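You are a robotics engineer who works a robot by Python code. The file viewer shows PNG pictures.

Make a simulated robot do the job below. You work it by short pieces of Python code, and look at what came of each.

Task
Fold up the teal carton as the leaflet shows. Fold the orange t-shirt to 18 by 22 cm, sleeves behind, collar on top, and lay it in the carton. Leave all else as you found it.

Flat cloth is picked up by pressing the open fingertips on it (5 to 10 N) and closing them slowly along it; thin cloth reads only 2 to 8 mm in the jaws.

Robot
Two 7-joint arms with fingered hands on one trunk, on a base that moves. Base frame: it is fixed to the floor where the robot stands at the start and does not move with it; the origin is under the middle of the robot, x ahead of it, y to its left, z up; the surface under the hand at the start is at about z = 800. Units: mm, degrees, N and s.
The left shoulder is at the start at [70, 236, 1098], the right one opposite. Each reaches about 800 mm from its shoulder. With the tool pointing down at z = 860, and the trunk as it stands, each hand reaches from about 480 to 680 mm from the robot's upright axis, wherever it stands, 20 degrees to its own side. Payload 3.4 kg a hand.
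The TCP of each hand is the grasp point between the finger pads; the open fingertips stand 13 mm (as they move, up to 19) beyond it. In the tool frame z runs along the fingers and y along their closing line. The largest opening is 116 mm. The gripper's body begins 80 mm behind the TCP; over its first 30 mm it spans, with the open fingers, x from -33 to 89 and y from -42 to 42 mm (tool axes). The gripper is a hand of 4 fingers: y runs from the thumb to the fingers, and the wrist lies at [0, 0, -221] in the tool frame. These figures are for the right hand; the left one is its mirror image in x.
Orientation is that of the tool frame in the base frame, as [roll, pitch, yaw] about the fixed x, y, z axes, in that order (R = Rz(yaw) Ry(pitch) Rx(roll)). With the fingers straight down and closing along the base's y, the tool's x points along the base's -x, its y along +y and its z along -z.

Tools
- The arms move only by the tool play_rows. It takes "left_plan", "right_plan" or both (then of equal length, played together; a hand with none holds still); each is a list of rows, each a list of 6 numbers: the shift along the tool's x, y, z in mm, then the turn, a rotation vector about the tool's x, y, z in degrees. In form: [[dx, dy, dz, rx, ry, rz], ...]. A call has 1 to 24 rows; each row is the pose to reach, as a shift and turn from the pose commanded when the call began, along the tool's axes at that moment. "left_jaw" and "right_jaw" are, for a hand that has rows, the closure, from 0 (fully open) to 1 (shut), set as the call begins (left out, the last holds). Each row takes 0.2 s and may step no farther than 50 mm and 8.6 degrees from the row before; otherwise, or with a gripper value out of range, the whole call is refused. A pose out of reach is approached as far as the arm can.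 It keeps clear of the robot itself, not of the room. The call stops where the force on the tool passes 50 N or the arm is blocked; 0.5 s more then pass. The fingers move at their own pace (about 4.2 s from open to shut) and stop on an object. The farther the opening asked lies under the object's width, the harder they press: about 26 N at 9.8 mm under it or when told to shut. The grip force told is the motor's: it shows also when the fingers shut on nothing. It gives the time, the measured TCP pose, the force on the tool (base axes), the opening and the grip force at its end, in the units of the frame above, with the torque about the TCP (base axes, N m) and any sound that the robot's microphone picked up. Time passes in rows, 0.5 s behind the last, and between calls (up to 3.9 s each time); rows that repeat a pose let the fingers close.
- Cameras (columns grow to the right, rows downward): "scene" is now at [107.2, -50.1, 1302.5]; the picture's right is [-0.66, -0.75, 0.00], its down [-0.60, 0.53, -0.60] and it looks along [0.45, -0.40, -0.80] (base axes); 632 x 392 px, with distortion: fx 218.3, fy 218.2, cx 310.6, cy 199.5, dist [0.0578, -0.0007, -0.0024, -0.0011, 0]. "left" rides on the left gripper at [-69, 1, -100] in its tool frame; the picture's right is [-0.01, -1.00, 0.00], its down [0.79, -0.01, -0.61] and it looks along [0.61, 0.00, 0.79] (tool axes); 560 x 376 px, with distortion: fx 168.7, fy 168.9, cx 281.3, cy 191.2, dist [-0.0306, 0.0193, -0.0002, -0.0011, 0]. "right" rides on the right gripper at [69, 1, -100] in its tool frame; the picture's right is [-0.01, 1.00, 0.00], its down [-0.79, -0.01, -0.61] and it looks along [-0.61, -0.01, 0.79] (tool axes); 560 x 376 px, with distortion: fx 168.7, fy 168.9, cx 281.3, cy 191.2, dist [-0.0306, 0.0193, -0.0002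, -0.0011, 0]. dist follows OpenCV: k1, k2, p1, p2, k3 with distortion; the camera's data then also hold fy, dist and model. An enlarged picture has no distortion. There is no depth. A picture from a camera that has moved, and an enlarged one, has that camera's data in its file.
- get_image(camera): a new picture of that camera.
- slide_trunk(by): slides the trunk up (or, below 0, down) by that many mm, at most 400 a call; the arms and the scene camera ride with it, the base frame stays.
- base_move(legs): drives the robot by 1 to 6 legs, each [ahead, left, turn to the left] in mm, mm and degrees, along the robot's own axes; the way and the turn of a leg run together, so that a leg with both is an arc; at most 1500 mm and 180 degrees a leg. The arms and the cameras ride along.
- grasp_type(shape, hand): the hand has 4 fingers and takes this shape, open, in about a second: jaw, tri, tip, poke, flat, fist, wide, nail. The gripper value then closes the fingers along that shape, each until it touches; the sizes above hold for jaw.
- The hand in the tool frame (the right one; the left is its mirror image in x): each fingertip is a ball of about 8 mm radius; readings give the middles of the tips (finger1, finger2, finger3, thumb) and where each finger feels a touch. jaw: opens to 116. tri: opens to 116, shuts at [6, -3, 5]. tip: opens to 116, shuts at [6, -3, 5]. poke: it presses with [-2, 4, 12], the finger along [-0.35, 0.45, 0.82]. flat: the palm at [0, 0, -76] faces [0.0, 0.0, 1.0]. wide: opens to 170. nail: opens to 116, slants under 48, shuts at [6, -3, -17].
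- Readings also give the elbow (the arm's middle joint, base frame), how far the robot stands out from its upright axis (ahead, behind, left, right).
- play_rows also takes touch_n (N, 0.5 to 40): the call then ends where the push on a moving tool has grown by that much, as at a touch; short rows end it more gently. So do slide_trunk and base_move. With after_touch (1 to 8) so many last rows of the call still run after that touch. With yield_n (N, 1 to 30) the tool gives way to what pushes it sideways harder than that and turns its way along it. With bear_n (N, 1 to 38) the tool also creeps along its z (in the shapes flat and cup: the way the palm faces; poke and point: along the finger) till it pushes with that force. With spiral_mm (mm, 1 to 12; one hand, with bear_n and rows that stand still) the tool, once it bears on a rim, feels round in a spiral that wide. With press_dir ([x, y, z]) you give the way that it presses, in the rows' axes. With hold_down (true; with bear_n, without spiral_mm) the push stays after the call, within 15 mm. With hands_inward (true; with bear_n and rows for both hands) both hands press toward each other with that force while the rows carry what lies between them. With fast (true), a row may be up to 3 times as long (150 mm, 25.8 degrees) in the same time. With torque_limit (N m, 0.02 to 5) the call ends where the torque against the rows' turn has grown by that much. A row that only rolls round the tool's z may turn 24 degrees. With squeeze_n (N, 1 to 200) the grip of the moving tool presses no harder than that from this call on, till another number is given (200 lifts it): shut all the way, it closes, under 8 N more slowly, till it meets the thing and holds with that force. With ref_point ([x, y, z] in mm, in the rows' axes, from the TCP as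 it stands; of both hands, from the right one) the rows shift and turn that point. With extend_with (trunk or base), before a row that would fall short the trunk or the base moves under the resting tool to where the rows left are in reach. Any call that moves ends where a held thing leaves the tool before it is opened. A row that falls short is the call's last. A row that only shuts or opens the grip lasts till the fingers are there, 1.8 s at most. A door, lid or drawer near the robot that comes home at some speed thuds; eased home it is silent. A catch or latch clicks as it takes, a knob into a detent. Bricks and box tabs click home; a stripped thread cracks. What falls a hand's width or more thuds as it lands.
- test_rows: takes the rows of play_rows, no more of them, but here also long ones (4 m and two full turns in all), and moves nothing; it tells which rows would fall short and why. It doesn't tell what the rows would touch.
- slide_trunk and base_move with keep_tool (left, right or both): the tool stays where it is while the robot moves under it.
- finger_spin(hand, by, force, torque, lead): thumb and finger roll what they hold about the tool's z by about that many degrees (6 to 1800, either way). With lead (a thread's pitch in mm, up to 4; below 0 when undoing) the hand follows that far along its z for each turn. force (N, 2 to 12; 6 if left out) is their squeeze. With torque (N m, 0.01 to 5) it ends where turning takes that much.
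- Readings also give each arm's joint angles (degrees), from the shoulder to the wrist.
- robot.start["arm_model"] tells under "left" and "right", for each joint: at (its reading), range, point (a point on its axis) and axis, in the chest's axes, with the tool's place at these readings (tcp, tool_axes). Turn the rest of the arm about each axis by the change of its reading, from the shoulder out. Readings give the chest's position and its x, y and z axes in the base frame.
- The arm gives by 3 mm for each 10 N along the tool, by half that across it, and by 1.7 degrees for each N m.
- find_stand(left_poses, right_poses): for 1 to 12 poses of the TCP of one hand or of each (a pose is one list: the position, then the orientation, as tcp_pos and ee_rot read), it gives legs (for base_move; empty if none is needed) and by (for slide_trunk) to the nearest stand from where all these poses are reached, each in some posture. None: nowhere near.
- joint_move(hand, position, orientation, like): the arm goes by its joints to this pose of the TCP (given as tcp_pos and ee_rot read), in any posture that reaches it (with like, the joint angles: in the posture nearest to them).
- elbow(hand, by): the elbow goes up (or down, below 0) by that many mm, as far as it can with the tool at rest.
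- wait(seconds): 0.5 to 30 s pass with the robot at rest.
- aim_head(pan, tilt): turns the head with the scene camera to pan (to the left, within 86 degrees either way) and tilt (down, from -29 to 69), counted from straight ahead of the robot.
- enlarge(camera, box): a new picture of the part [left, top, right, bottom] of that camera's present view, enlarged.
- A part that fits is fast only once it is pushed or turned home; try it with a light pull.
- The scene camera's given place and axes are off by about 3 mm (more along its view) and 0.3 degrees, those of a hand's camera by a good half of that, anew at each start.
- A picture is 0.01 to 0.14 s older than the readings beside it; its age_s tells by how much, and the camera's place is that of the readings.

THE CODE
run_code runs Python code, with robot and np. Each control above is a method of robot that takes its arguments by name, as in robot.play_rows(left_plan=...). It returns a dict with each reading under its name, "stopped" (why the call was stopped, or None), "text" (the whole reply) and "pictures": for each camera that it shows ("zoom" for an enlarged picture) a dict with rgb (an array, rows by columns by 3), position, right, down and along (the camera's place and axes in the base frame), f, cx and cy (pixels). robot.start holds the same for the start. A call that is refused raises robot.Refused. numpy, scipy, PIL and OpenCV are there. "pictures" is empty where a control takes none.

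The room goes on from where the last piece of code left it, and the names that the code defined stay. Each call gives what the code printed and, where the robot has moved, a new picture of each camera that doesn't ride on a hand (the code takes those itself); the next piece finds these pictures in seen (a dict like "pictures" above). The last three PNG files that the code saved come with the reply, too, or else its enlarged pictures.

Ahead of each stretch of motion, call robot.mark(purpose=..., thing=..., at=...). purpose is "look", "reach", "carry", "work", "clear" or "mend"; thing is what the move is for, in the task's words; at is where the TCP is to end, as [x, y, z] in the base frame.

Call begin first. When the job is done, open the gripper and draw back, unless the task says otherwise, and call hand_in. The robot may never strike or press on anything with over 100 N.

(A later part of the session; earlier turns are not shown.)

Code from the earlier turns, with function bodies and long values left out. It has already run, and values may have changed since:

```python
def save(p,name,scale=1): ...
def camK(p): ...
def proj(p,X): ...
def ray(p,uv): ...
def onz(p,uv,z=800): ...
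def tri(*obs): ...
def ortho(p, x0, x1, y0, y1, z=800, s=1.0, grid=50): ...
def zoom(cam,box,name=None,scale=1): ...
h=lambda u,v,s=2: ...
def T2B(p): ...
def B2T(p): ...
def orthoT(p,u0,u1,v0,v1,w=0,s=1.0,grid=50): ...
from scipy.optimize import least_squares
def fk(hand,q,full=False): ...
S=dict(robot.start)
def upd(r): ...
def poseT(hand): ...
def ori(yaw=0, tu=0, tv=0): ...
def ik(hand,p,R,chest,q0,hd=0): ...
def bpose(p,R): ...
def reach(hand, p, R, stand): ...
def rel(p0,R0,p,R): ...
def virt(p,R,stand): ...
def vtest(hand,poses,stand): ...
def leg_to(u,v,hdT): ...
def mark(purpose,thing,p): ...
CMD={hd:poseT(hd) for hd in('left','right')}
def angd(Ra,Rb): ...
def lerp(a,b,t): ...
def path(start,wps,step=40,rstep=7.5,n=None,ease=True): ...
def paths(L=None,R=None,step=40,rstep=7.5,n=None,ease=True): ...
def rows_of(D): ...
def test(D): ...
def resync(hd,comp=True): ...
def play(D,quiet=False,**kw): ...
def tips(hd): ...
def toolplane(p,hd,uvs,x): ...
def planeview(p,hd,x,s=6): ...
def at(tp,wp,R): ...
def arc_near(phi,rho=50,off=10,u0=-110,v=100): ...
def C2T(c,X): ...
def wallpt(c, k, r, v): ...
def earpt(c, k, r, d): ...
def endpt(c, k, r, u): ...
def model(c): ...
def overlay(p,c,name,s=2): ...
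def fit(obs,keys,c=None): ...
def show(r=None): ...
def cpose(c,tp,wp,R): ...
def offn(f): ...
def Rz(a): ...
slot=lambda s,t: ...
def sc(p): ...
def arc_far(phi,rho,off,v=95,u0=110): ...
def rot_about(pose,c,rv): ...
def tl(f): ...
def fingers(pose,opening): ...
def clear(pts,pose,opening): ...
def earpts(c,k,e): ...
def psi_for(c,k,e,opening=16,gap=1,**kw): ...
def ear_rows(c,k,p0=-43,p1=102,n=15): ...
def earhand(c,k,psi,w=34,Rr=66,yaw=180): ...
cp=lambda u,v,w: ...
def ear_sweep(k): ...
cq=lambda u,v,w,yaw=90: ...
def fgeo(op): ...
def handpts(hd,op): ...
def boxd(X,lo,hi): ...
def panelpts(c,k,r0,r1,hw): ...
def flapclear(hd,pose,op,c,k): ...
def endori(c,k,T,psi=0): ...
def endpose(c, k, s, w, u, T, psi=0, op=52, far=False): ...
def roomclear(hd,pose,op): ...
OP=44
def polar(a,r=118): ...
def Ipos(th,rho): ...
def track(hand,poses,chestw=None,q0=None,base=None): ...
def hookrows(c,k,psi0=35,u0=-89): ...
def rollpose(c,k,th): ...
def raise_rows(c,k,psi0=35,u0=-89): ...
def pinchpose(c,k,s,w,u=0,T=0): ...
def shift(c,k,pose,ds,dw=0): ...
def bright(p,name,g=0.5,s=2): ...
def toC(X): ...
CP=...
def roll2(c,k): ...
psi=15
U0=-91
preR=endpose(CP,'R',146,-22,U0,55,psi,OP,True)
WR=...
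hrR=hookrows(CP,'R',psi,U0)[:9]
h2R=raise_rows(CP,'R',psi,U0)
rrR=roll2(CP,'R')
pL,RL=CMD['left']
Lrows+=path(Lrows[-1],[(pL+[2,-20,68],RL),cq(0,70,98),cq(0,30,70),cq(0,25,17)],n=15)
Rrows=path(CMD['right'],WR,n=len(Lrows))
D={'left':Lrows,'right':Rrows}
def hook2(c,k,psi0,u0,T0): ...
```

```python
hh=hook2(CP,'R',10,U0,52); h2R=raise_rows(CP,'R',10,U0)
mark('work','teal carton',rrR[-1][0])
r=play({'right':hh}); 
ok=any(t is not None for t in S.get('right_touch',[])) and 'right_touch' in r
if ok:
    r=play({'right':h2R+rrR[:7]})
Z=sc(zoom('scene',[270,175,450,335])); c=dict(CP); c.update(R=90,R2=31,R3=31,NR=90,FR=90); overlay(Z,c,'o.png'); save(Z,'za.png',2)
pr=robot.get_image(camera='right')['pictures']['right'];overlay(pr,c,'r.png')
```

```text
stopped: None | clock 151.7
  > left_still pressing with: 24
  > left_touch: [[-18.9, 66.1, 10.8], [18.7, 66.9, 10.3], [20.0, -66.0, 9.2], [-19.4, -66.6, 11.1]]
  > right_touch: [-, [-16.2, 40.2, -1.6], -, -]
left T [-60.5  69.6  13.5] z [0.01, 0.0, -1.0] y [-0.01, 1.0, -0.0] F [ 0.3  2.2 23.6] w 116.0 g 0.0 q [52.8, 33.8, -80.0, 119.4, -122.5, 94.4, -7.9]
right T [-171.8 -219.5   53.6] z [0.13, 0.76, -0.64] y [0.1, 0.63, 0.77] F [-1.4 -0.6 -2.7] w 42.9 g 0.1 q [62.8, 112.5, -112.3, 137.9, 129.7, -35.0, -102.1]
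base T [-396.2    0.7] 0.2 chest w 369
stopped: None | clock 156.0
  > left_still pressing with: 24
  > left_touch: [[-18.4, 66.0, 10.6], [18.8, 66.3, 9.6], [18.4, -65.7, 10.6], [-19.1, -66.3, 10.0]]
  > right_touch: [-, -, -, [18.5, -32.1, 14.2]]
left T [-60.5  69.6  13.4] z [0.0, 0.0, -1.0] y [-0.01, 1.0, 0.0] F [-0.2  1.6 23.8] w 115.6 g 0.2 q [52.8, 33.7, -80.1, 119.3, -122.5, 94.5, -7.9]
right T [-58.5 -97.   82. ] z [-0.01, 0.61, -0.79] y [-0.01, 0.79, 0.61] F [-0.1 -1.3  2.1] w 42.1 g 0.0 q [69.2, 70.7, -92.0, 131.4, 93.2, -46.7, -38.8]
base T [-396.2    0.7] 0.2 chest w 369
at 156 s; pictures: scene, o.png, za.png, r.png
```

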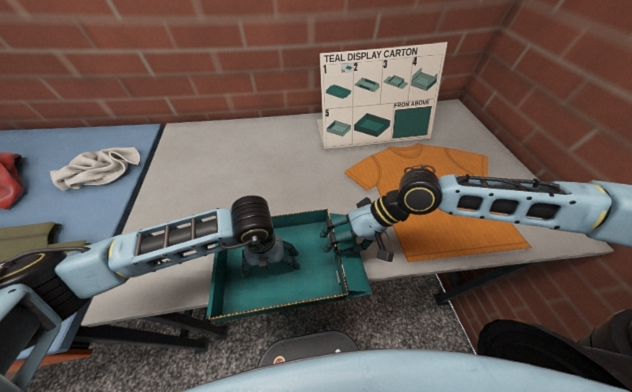

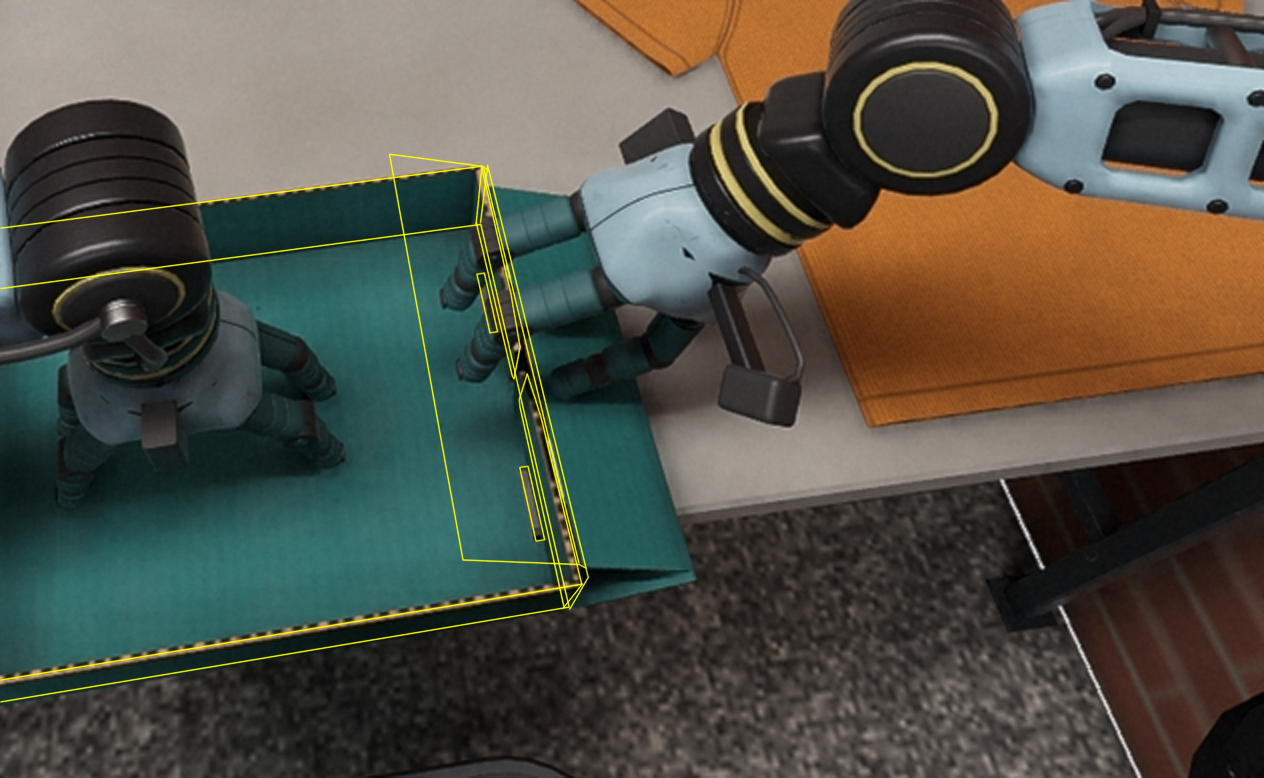

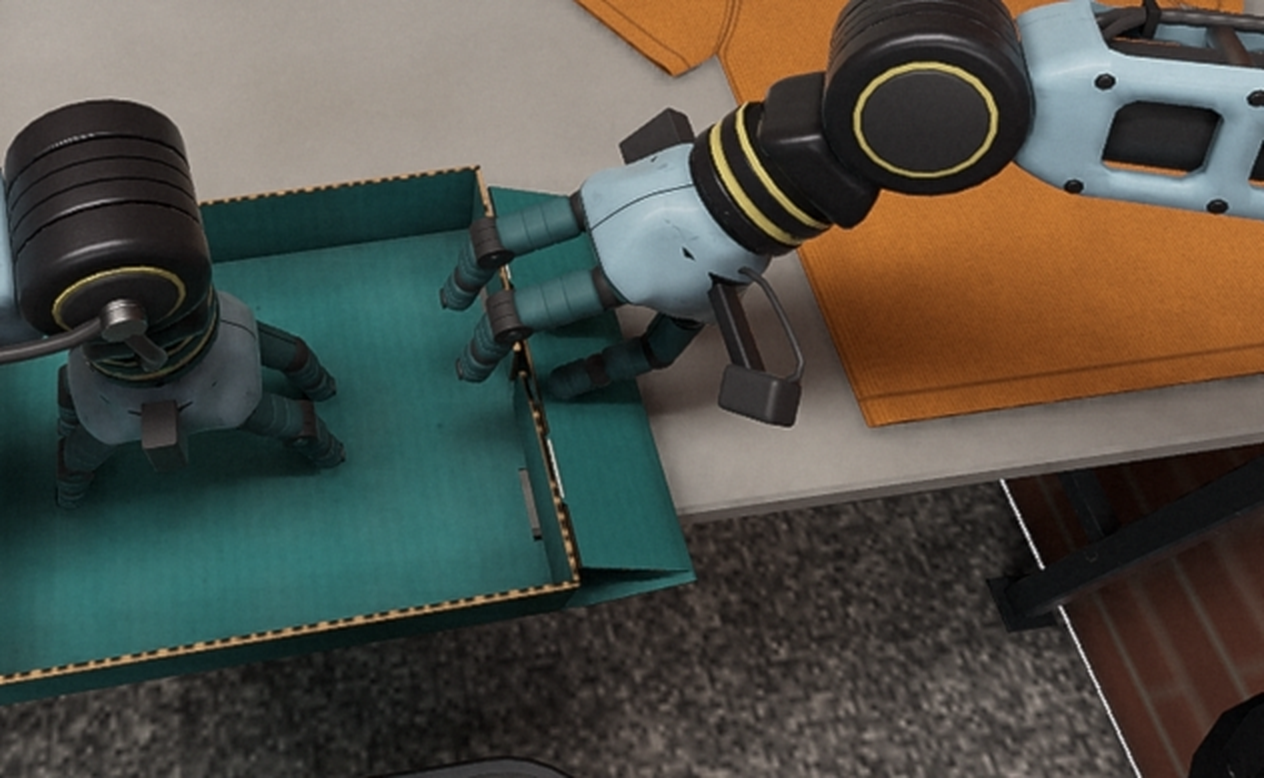

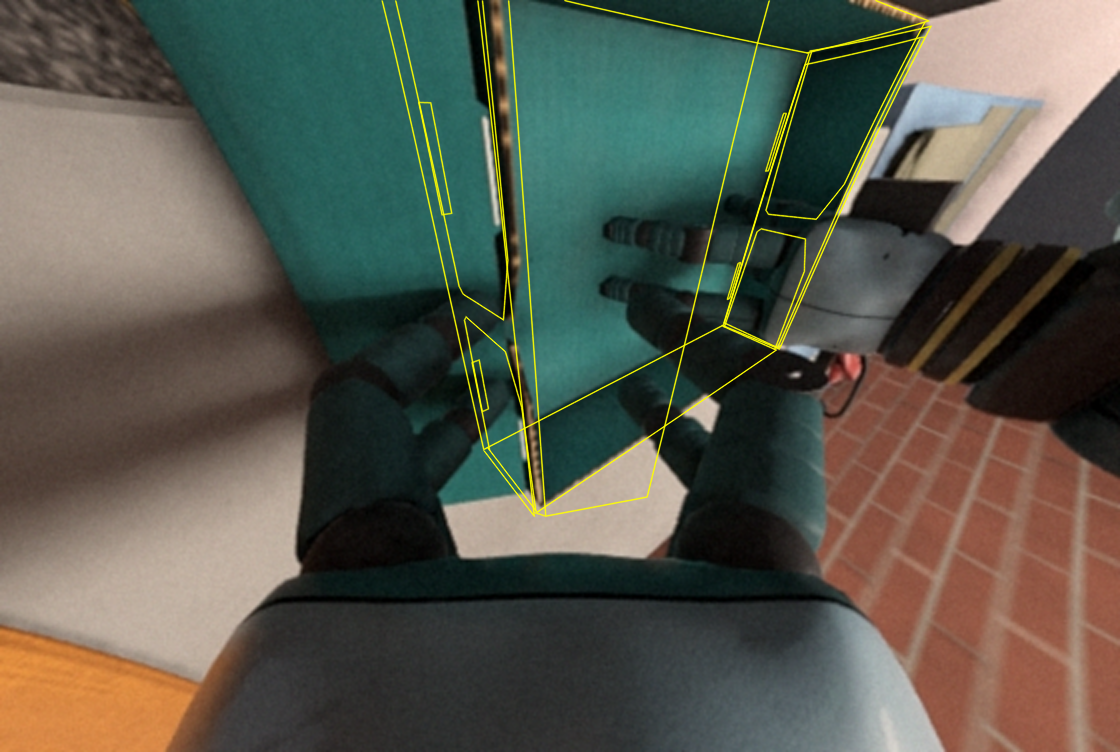

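```python
c=dict(CP); c.update(R=20,R2=68,R3=68,NR=90,FR=90)
c=fit([(Z,h(694,578),lambda c:endpt(c,'R',63.5,-111)),(Z,h(579,567),lambda c:endpt(c,'R',131,-103.5)),(Z,h(490,187),lambda c:endpt(c,'R',131,103.5))],['R','R3'],c)
mark('mend','teal carton',endpose(CP,'R',125,95,-70,46,4,OP)[0])
rows=path(CMD['right'],[endpose(CP,'R',-18,124,0,38,0,OP),endpose(CP,'R',25,142,-10,40,0,OP),endpose(CP,'R',85,140,-40,43,2,OP),endpose(CP,'R',128,95,-80,46,4,OP)],step=26)
D={'right':rows}
if test(D):
    r=play(D)
    Z=sc(zoom('scene',[290,190,450,335])); save(Z,'za.png',2)
    pr=robot.get_image(camera='right')['pictures']['right'];save(pr,'r.png',2)
```

```text
{'R': 24.3, 'R3': 70.7} res [ 0.4 -0.6  0.6 -0.3 -0.7  0.3]
10 rows: every row is in reach
stopped: None | clock 158.7
  > left_still pressing with: 24
  > left_touch: [[-19.1, 65.5, 11.6], [18.5, 66.1, 9.7], [18.3, -65.9, 10.8], [-18.9, -65.2, 10.9]]
left T [-60.5  69.7  13.7] z [0.0, 0.0, -1.0] y [-0.01, 1.0, -0.0] F [ 0.4  2.5 23.6] w 115.9 g 0.1 q [52.8, 33.8, -80.1, 119.3, -122.5, 94.4, -8.0]
right T [-138.3 -258.7   74.1] z [0.04, 0.72, -0.69] y [0.04, 0.69, 0.72] F [-0.5  1.8  0.3] w 44.2 g 0.1 q [67.0, 110.5, -102.9, 131.2, 128.4, -49.5, -96.6]
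base T [-396.2    0.7] 0.2 chest w 370
at 159 s; pictures: scene, za.png, r.png
```

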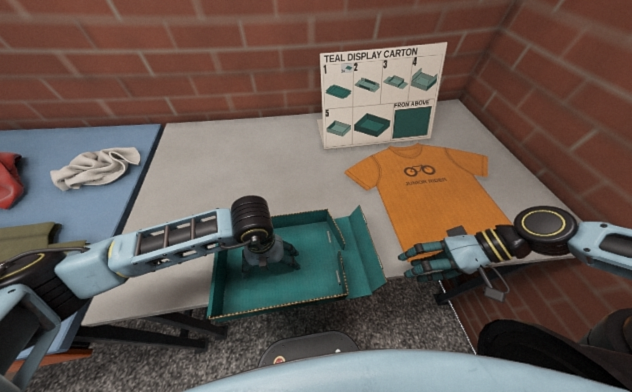

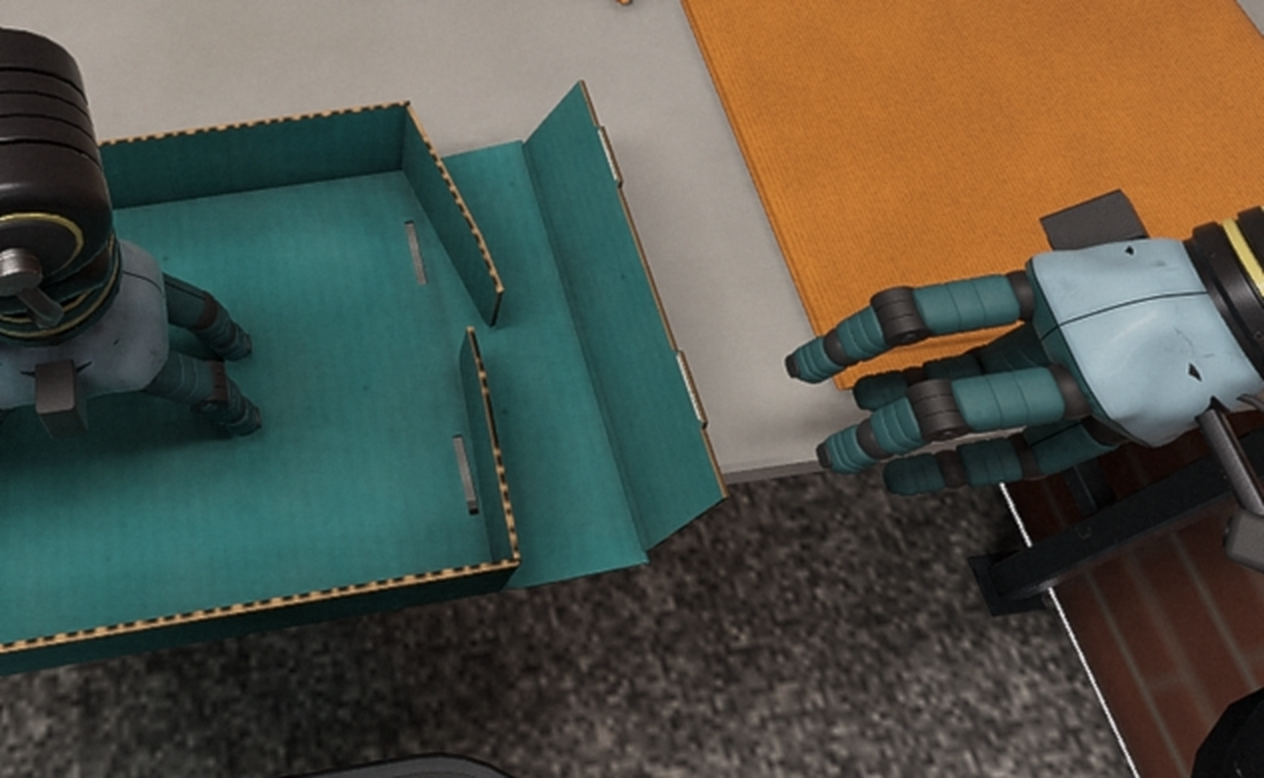

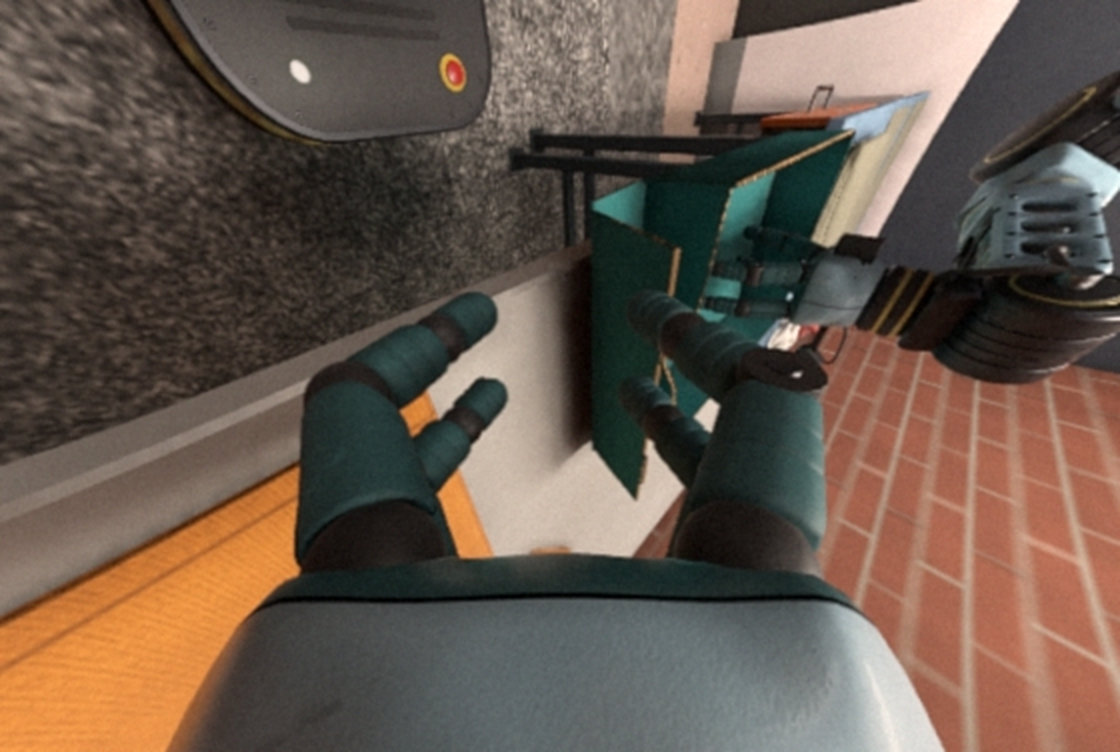

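```python
def fit2(obs,c):
    c=dict(c)
    def f(x):
        c.update(R=x[0],R2=x[1]/2,R3=x[1]/2); return np.concatenate([proj(p,T2B(C2T(c,g(c))))-np.array(uv) for p,uv,g in obs])
    s=least_squares(f,[10,60]); f(s.x); print(s.x,s.fun); return c
cR=fit2([(Z,h(646,563),lambda c:endpt(c,'R',63.5,-111)),(Z,h(521,141),lambda c:endpt(c,'R',63.5,111)),(Z,h(723,497),lambda c:endpt(c,'R',131,-103.5)),(Z,h(582,81),lambda c:endpt(c,'R',131,103.5)),
 (pr,h(592,205),lambda c:endpt(c,'R',63.5,-111)),(pr,h(637,497),lambda c:endpt(c,'R',131,103.5)),(pr,h(665,242),lambda c:endpt(c,'R',131,-103.5))],CP)
overlay(Z,cR,'o.png'); overlay(pr,cR,'r.png')
print([endpt(cR,'R',r_,0) for r_ in(63.5,71,131)])
```

```text
[ 7.5 69.6] [ 1.4 -0.   0.9  0.4 -0.   0.6 -0.9  1.2 -2.8 -1.  -2.1  3.1  2.3  3.6]
[array([   0. , -212.5,   10.3]), array([   0. , -218. ,   15.4]), array([   0. , -231.3,   73.9])]
at 159 s; pictures: o.png, r.png
```

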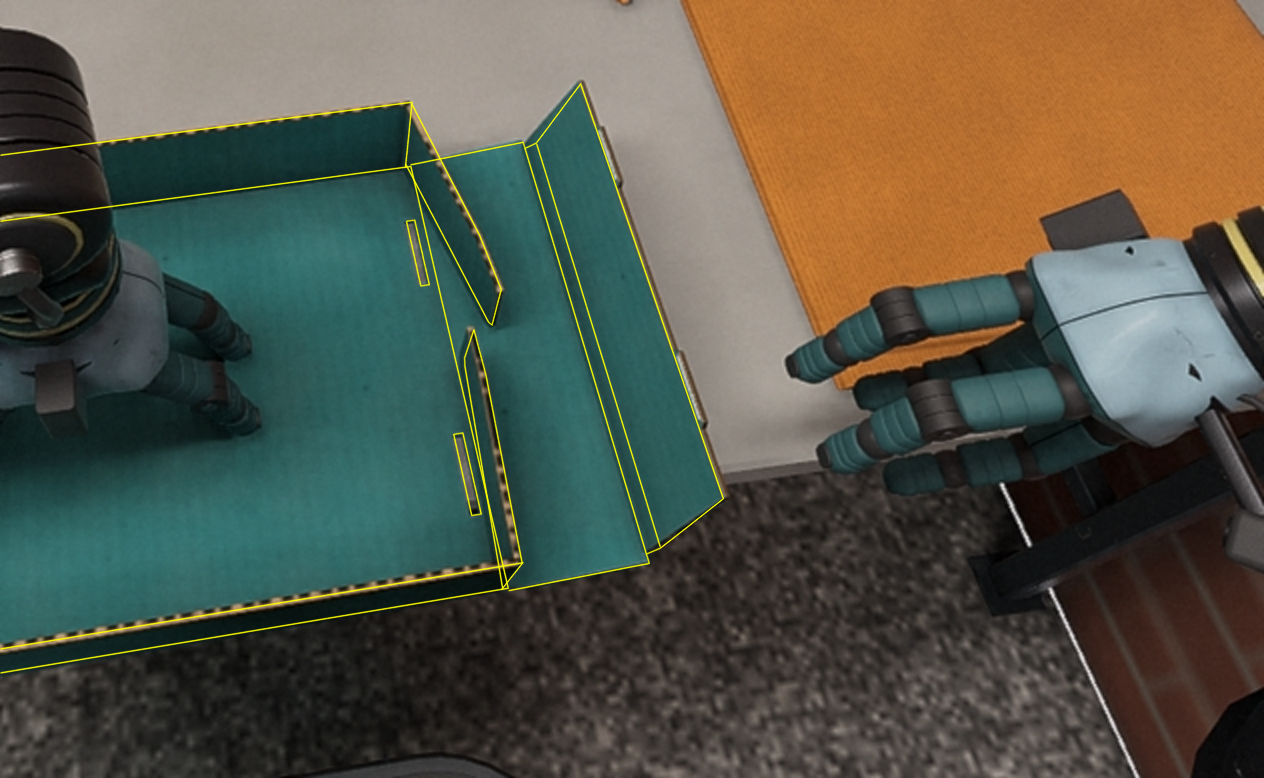

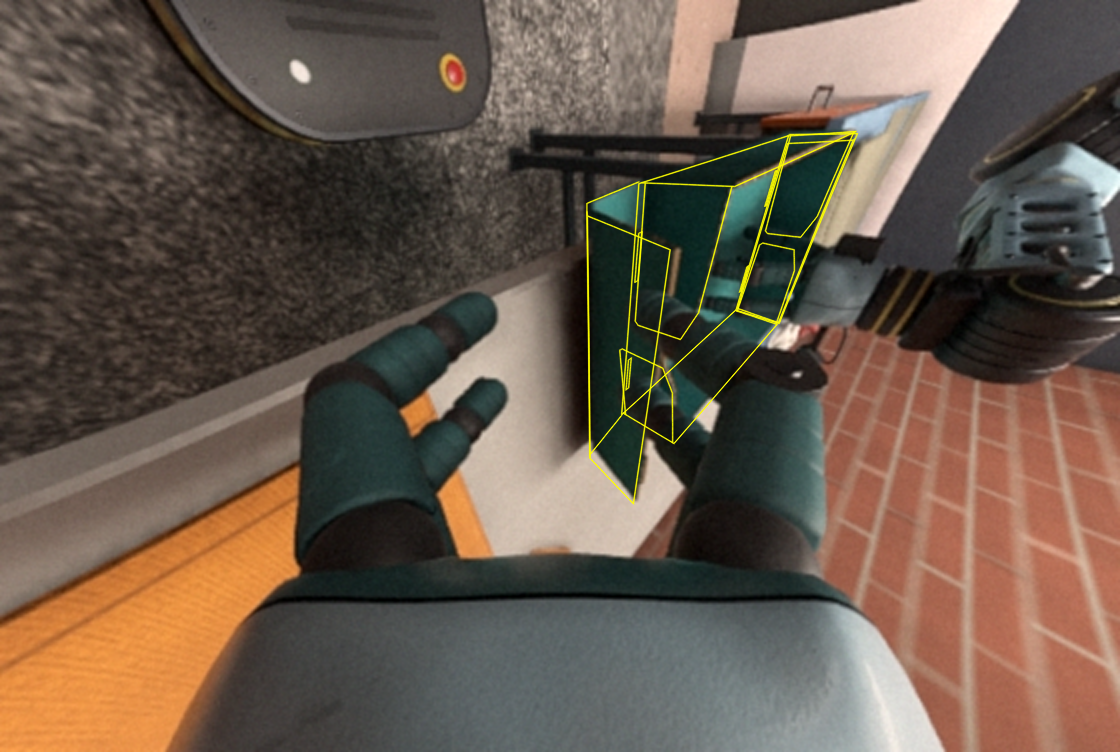

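```python
U0=-94
def ep(s,w,T,psi=0,u=U0,op=OP): return endpose(CP,'R',s,w,u,T,psi,op,True)
def corner(a): return np.array([63.5*np.cos(np.radians(a))+2*np.sin(np.radians(a)),2+63.5*np.sin(np.radians(a))-2*np.cos(np.radians(a))])
def onouter(a,r,off=10.5): a=np.radians(a); return r*np.cos(a)+off*np.sin(a),2+r*np.sin(a)-off*np.cos(a)
def planA(T0,ps,Tc):
    A=[ep(108,45,48,ps),ep(92,5,T0,ps),ep(74,-16,T0,ps),ep(58,-16,T0,ps)]
    B=[ep(*(corner(a)+[-8,-24]),T0,ps) for a in(14,24,35,46)]+[ep(*onouter(a,r_),T,p_) for a,r_,T,p_ in((58,44,T0,ps),(68,46,T0+3,ps*.7),(78,49,T0+8,ps*.4),(87,52,Tc-7,0))]
    C=[ep(11,64,Tc-3,-2),ep(7,75,Tc,-4),ep(-2,84,Tc-2,-4),ep(-13,89,Tc-9,-4),ep(-22,90,54,-4)]
    return A,B,C
for T0,ps,Tc in((52,10,72),(50,8,70),(48,6,68)):
    A,B,C=planA(T0,ps,Tc); print(T0,[roomclear('right',q,OP)[0] for q in A+B+C],[flapclear('right',q,OP,cR,'R')[0] for q in A]); test({'right':A+B+C})
```

```text
52 [17, 11, 11, 11, 11, 11, 15, 17, 17, 15, 13, 9, 10, 14, 24, 32, 37] [23.0, 16.7, 12.7, -0.4]
17 rows: every row is in reach
50 [15, 11, 11, 11, 11, 11, 15, 16, 16, 14, 13, 10, 12, 16, 25, 32, 37] [23.0, 16.7, 11.9, -1.4]
17 rows: every row is in reach
48 [14, 11, 11, 11, 11, 11, 15, 15, 15, 14, 12, 11, 12, 18, 26, 33, 37] [23.0, 16.7, 11.2, -2.5]
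17 rows: every row is in reach
at 159 s; pictures: scene
```

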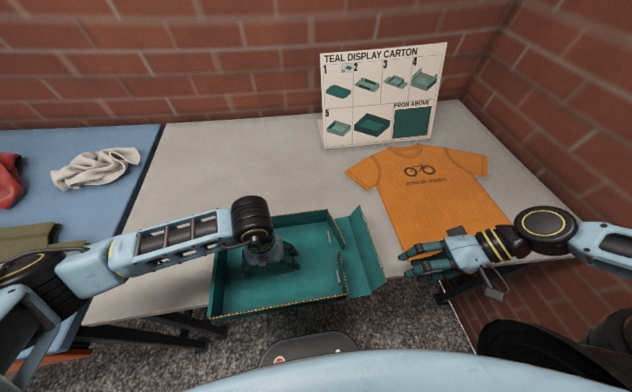

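```python
print(CP, cR)
print(poseT('right'), poseT('left'))
p=robot.get_image(camera='scene')
print(p.keys())
```

```text
{'u': -59.8, 'v': 44.7, 'yaw': 0.8, 'N': 87.2, 'F': 88.3, 'NL': 90, 'NR': 86.9, 'FL': 90, 'FR': 77.0, 'L': 90, 'R': 0, 'L2': 90, 'R2': 0, 'L3': 90, 'R3': 0} {'u': -59.8, 'v': 44.7, 'yaw': 0.8, 'N': 87.2, 'F': 88.3, 'NL': 90, 'NR': 86.9, 'FL': 90, 'FR': 77.0, 'L': 90, 'R': np.float64(7.538964176822886), 'L2': 90, 'R2': np.float64(34.822215258277645), 'L3': 90, 'R3': np.float64(34.822215258277645)}
(array([-138.3, -258.7,   74.1]), array([[-1. ,  0. ,  0. ],
       [ 0.1,  0.7,  0.7],
       [-0. ,  0.7, -0.7]])) (array([-60.5,  69.7,  13.7]), array([[-1., -0.,  0.],
       [-0.,  1.,  0.],
       [-0., -0., -1.]]))
dict_keys(['stopped', 'text', 'taken', 'pictures'])
at 159 s; pictures: none, as the robot has not moved
```

```python
ps_=robot.get_image(camera='scene')['pictures']['scene']
pr_=robot.get_image(camera='right')['pictures']['right']
pl_=robot.get_image(camera='left')['pictures']['left']
save(ps_,'s.png',2); save(pr_,'r.png',2); save(pl_,'l.png',2)
```

```text
at 159 s; pictures: s.png, r.png, l.png
```

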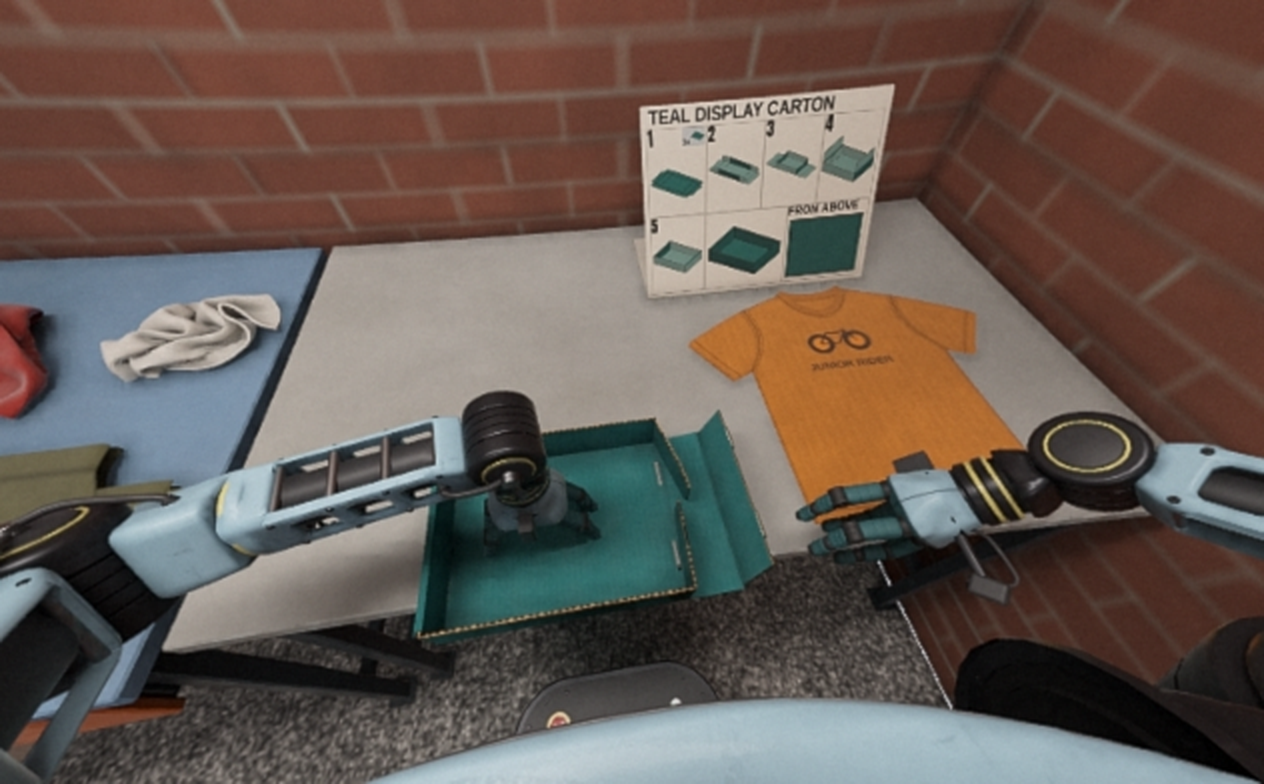

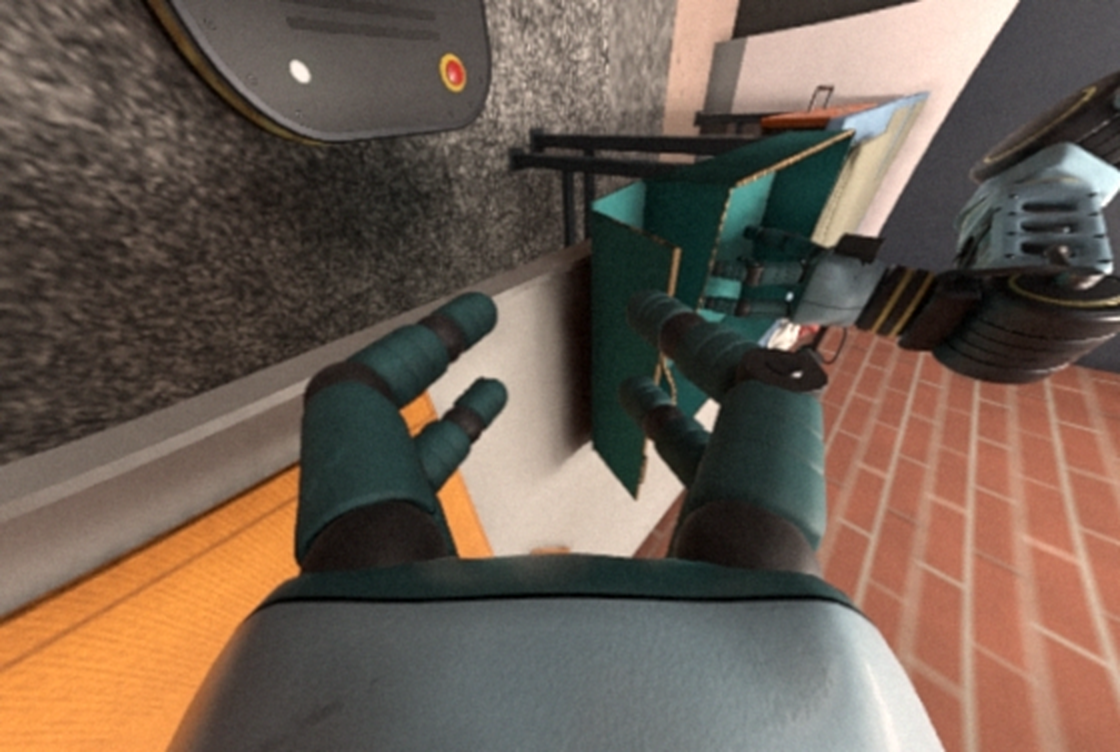

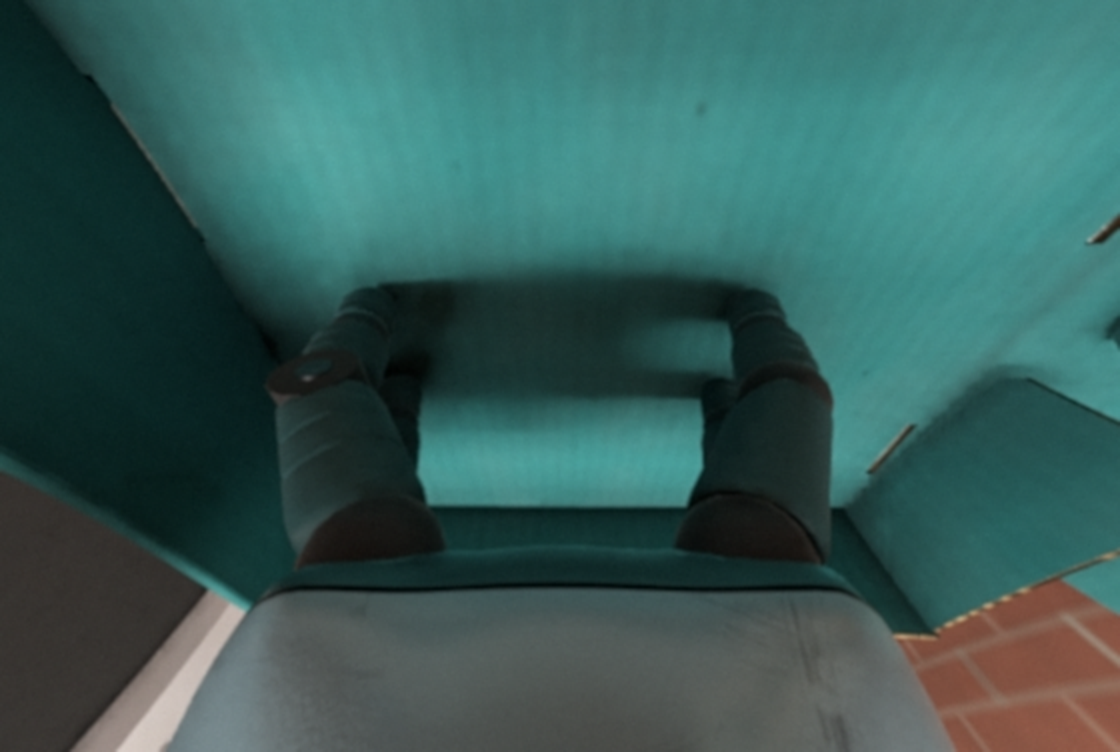

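```python
A,B,C=planA(52,10,72)
resync('right')
rows=path(CMD['right'],A,step=30,ease=False)+path(A[-1],B,step=16,rstep=5,ease=False)
print(len(rows)); 
if test({'right':rows}):
    mark('work','right end wall of the teal carton',rows[-1][0])
    r=play({'right':rows})
    ps_=robot.get_image(camera='scene')['pictures']['scene']
    pr_=robot.get_image(camera='right')['pictures']['right']
    zoom('scene',(280,170,440,320),'z.png',1); save(pr_,'r.png',2)
```

```text
13
13 rows: every row is in reach
stopped: None | clock 161.9
  > left_still pressing with: 24
  > left_touch: [[-19.0, 65.9, 9.8], [18.5, 65.9, 9.6], [19.4, -66.5, 9.8], [-17.7, -65.9, 9.6]]
  > right_touch: [-, [-18.1, 33.3, 13.2], -, -]
left T [-60.5  69.7  13.3] z [0.0, -0.0, -1.0] y [-0.01, 1.0, -0.0] F [ 0.1  2.6 23.3] w 115.0 g 0.2 q [52.8, 33.9, -80.1, 119.3, -122.5, 94.3, -8.0]
right T [-170.3 -137.4   28.2] z [-0.01, 0.91, -0.42] y [-0.0, 0.42, 0.91] F [-0.2 -1.1 -2.1] w 44.5 g 0.0 q [69.7, 87.0, -128.0, 126.5, 157.9, -32.0, -130.9]
base T [-396.2    0.7] 0.2 chest w 370
at 162 s; pictures: scene, z.png, r.png
```

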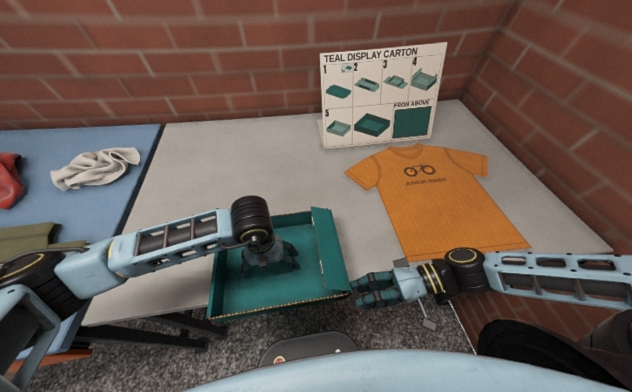

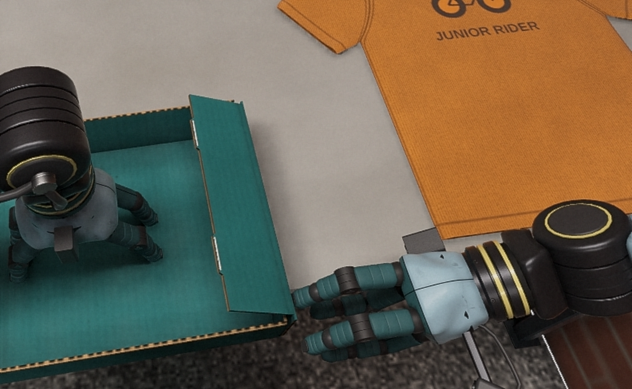

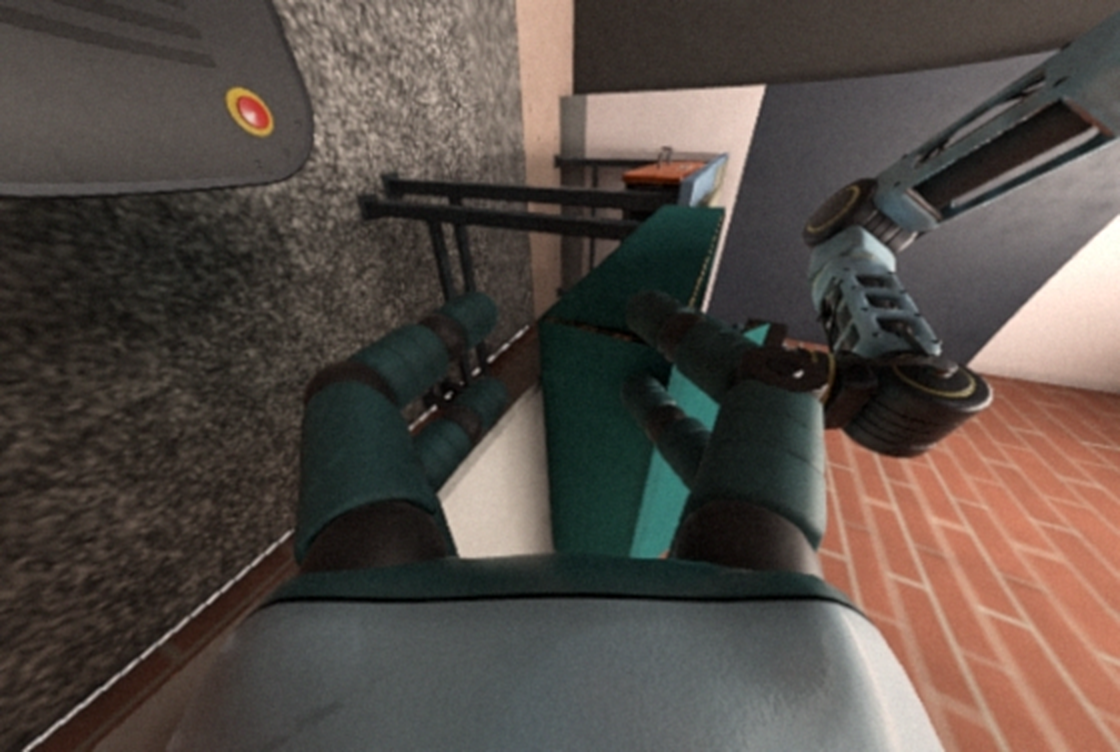

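```python
c1=dict(cR); c1['R']=86; c1['NR']=90; c1['FR']=88
pz=zoom('scene',(290,190,400,320))
overlay(sc(pz),c1,'z.png',2)
pr_=robot.get_image(camera='right')['pictures']['right']
overlay(pr_,c1,'r.png',2)
for q_ in C:
    P=q_[0]+np.array([[-19,8+OP/2,5],[-19,-8-OP/2,5]])@q_[1].T
    print([np.round([toC(CP,x)[0],-toC(CP,x)[1]-149.5,x[2]],1).tolist() for x in P])
```

```text
Traceback (most recent call last):
  File "code77", line 8, in <module>
    print([np.round([toC(CP,x)[0],-toC(CP,x)[1]-149.5,x[2]],1).tolist() for x in P])
                     ~~~^^^^^^
TypeError: toC() takes 1 positional argument but 2 were given
at 162 s; pictures: z.png, r.png
```

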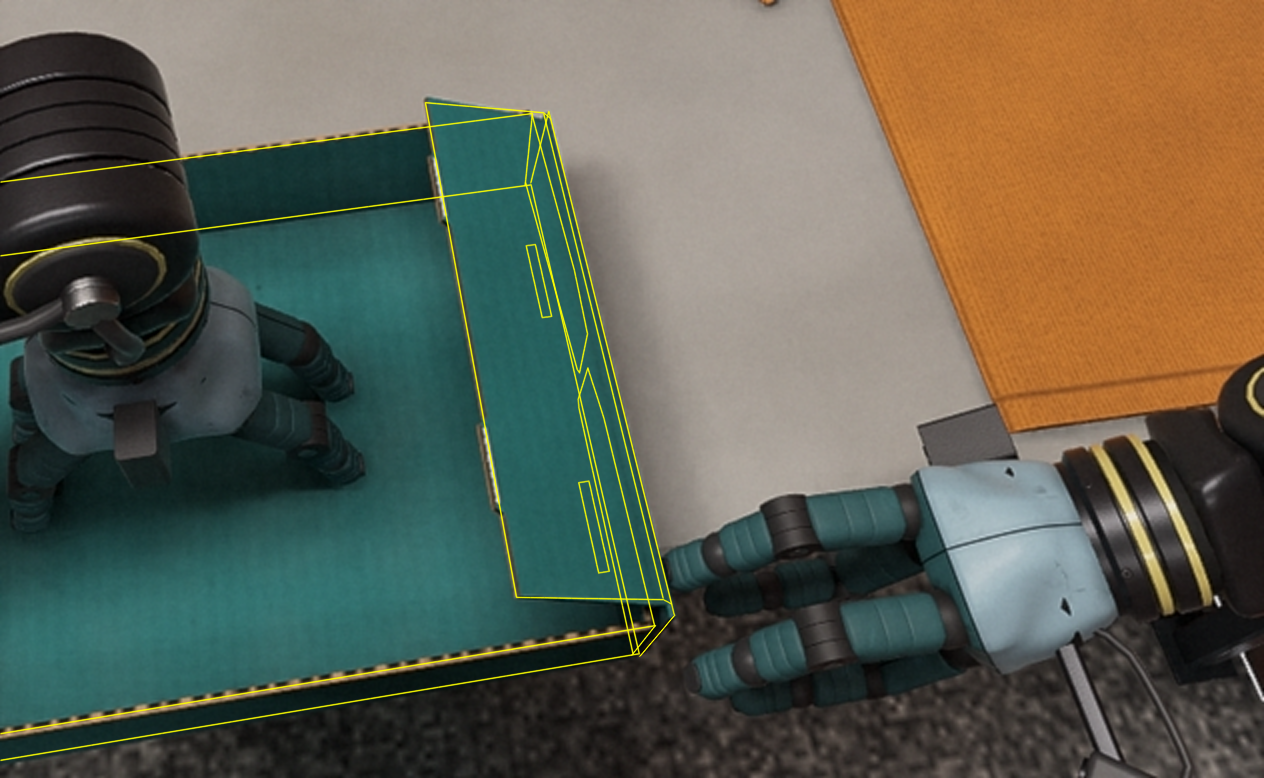

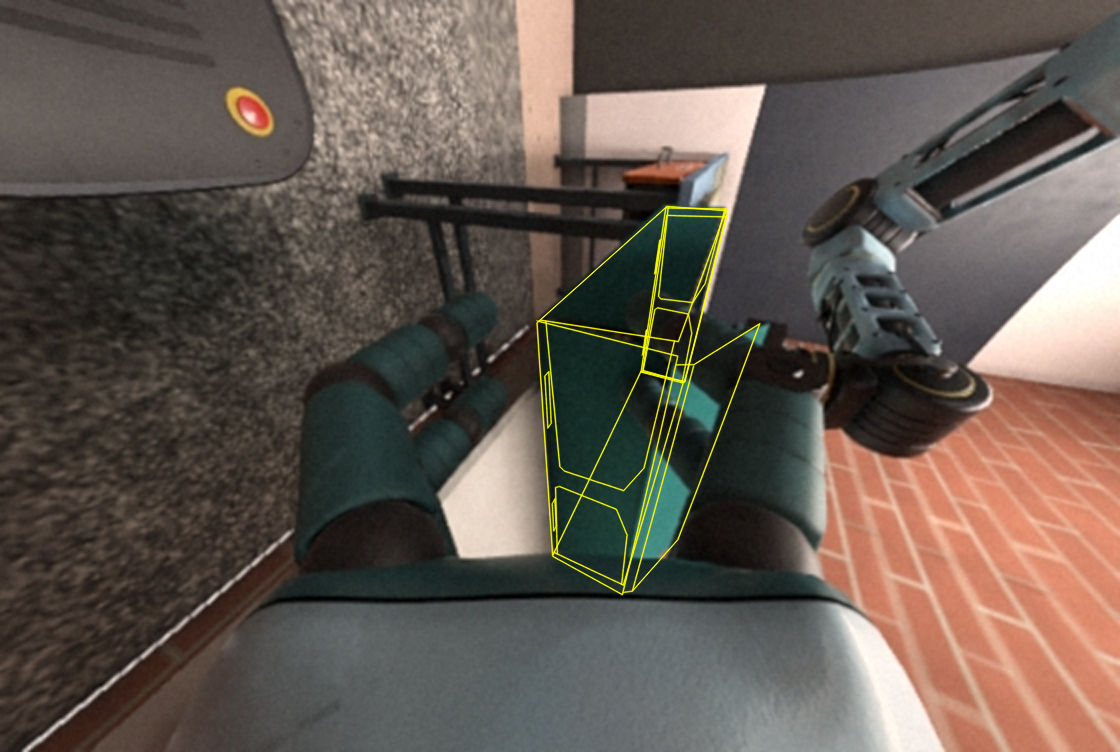

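```python
def swu(q_,op=OP):
    P=q_[0]+np.array([[-19,8+op/2,5],[-19,-8-op/2,5],[19,8+op/2,5],[19,-8-op/2,5]])@q_[1].T
    return [np.round([toC(x)[0],-toC(x)[1]-149.5,x[2]],1).tolist() for x in P]
for q_ in C: print(swu(q_))
rows=path(CMD['right'],C,step=12,rstep=5,ease=False)
if test({'right':rows}):
    mark('work','right end wall of the teal carton',rows[-1][0])
    r=play({'right':rows})
    pr_=robot.get_image(camera='right')['pictures']['right']
    pz=zoom('scene',(290,190,400,320))
    overlay(sc(pz),c1,'z.png',2); save(pr_,'r.png',2)
```

```text
[[-535.2, -60.8, 64.0], [-525.7, -41.5, 8.0], [-569.3, -43.9, 64.0], [-559.7, -24.6, 8.0]]
[[-536.9, -64.4, 75.0], [-528.1, -48.1, 17.9], [-570.3, -46.4, 75.0], [-561.5, -30.1, 17.9]]
[[-540.6, -72.6, 84.0], [-530.8, -54.6, 27.6], [-574.0, -54.6, 84.0], [-564.3, -36.5, 27.6]]
[[-545.1, -82.6, 89.0], [-532.2, -58.7, 35.5], [-578.6, -64.6, 89.0], [-565.6, -40.6, 35.5]]
[[-548.8, -90.8, 90.0], [-532.1, -59.8, 41.5], [-582.3, -72.8, 90.0], [-565.5, -41.8, 41.5]]
7 rows: every row is in reach
stopped: None | clock 164.4
  > left_still pressing with: 24
  > left_touch: [[-19.3, 66.1, 10.7], [18.9, 65.3, 10.1], [18.8, -66.2, 10.3], [-17.5, -65.5, 11.6]]
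  > right_touch: [-, [-18.9, 25.3, 11.1], [-19.3, -26.2, 9.4], -]
left T [-60.5  69.7  13.7] z [0.01, 0.0, -1.0] y [-0.01, 1.0, -0.0] F [ 0.4  2.2 24.1] w 115.8 g 0.1 q [52.8, 33.8, -80.1, 119.4, -122.6, 94.4, -7.9]
right T [-168.9 -107.9   68.7] z [-0.06, 0.81, -0.59] y [-0.05, 0.58, 0.81] F [-0.6 -0.5 -1.3] w 44.5 g 0.1 q [77.5, 89.3, -122.7, 141.2, 114.8, -29.8, -80.6]
base T [-396.2    0.7] 0.2 chest w 370
at 164 s; pictures: scene, z.png, r.png
```

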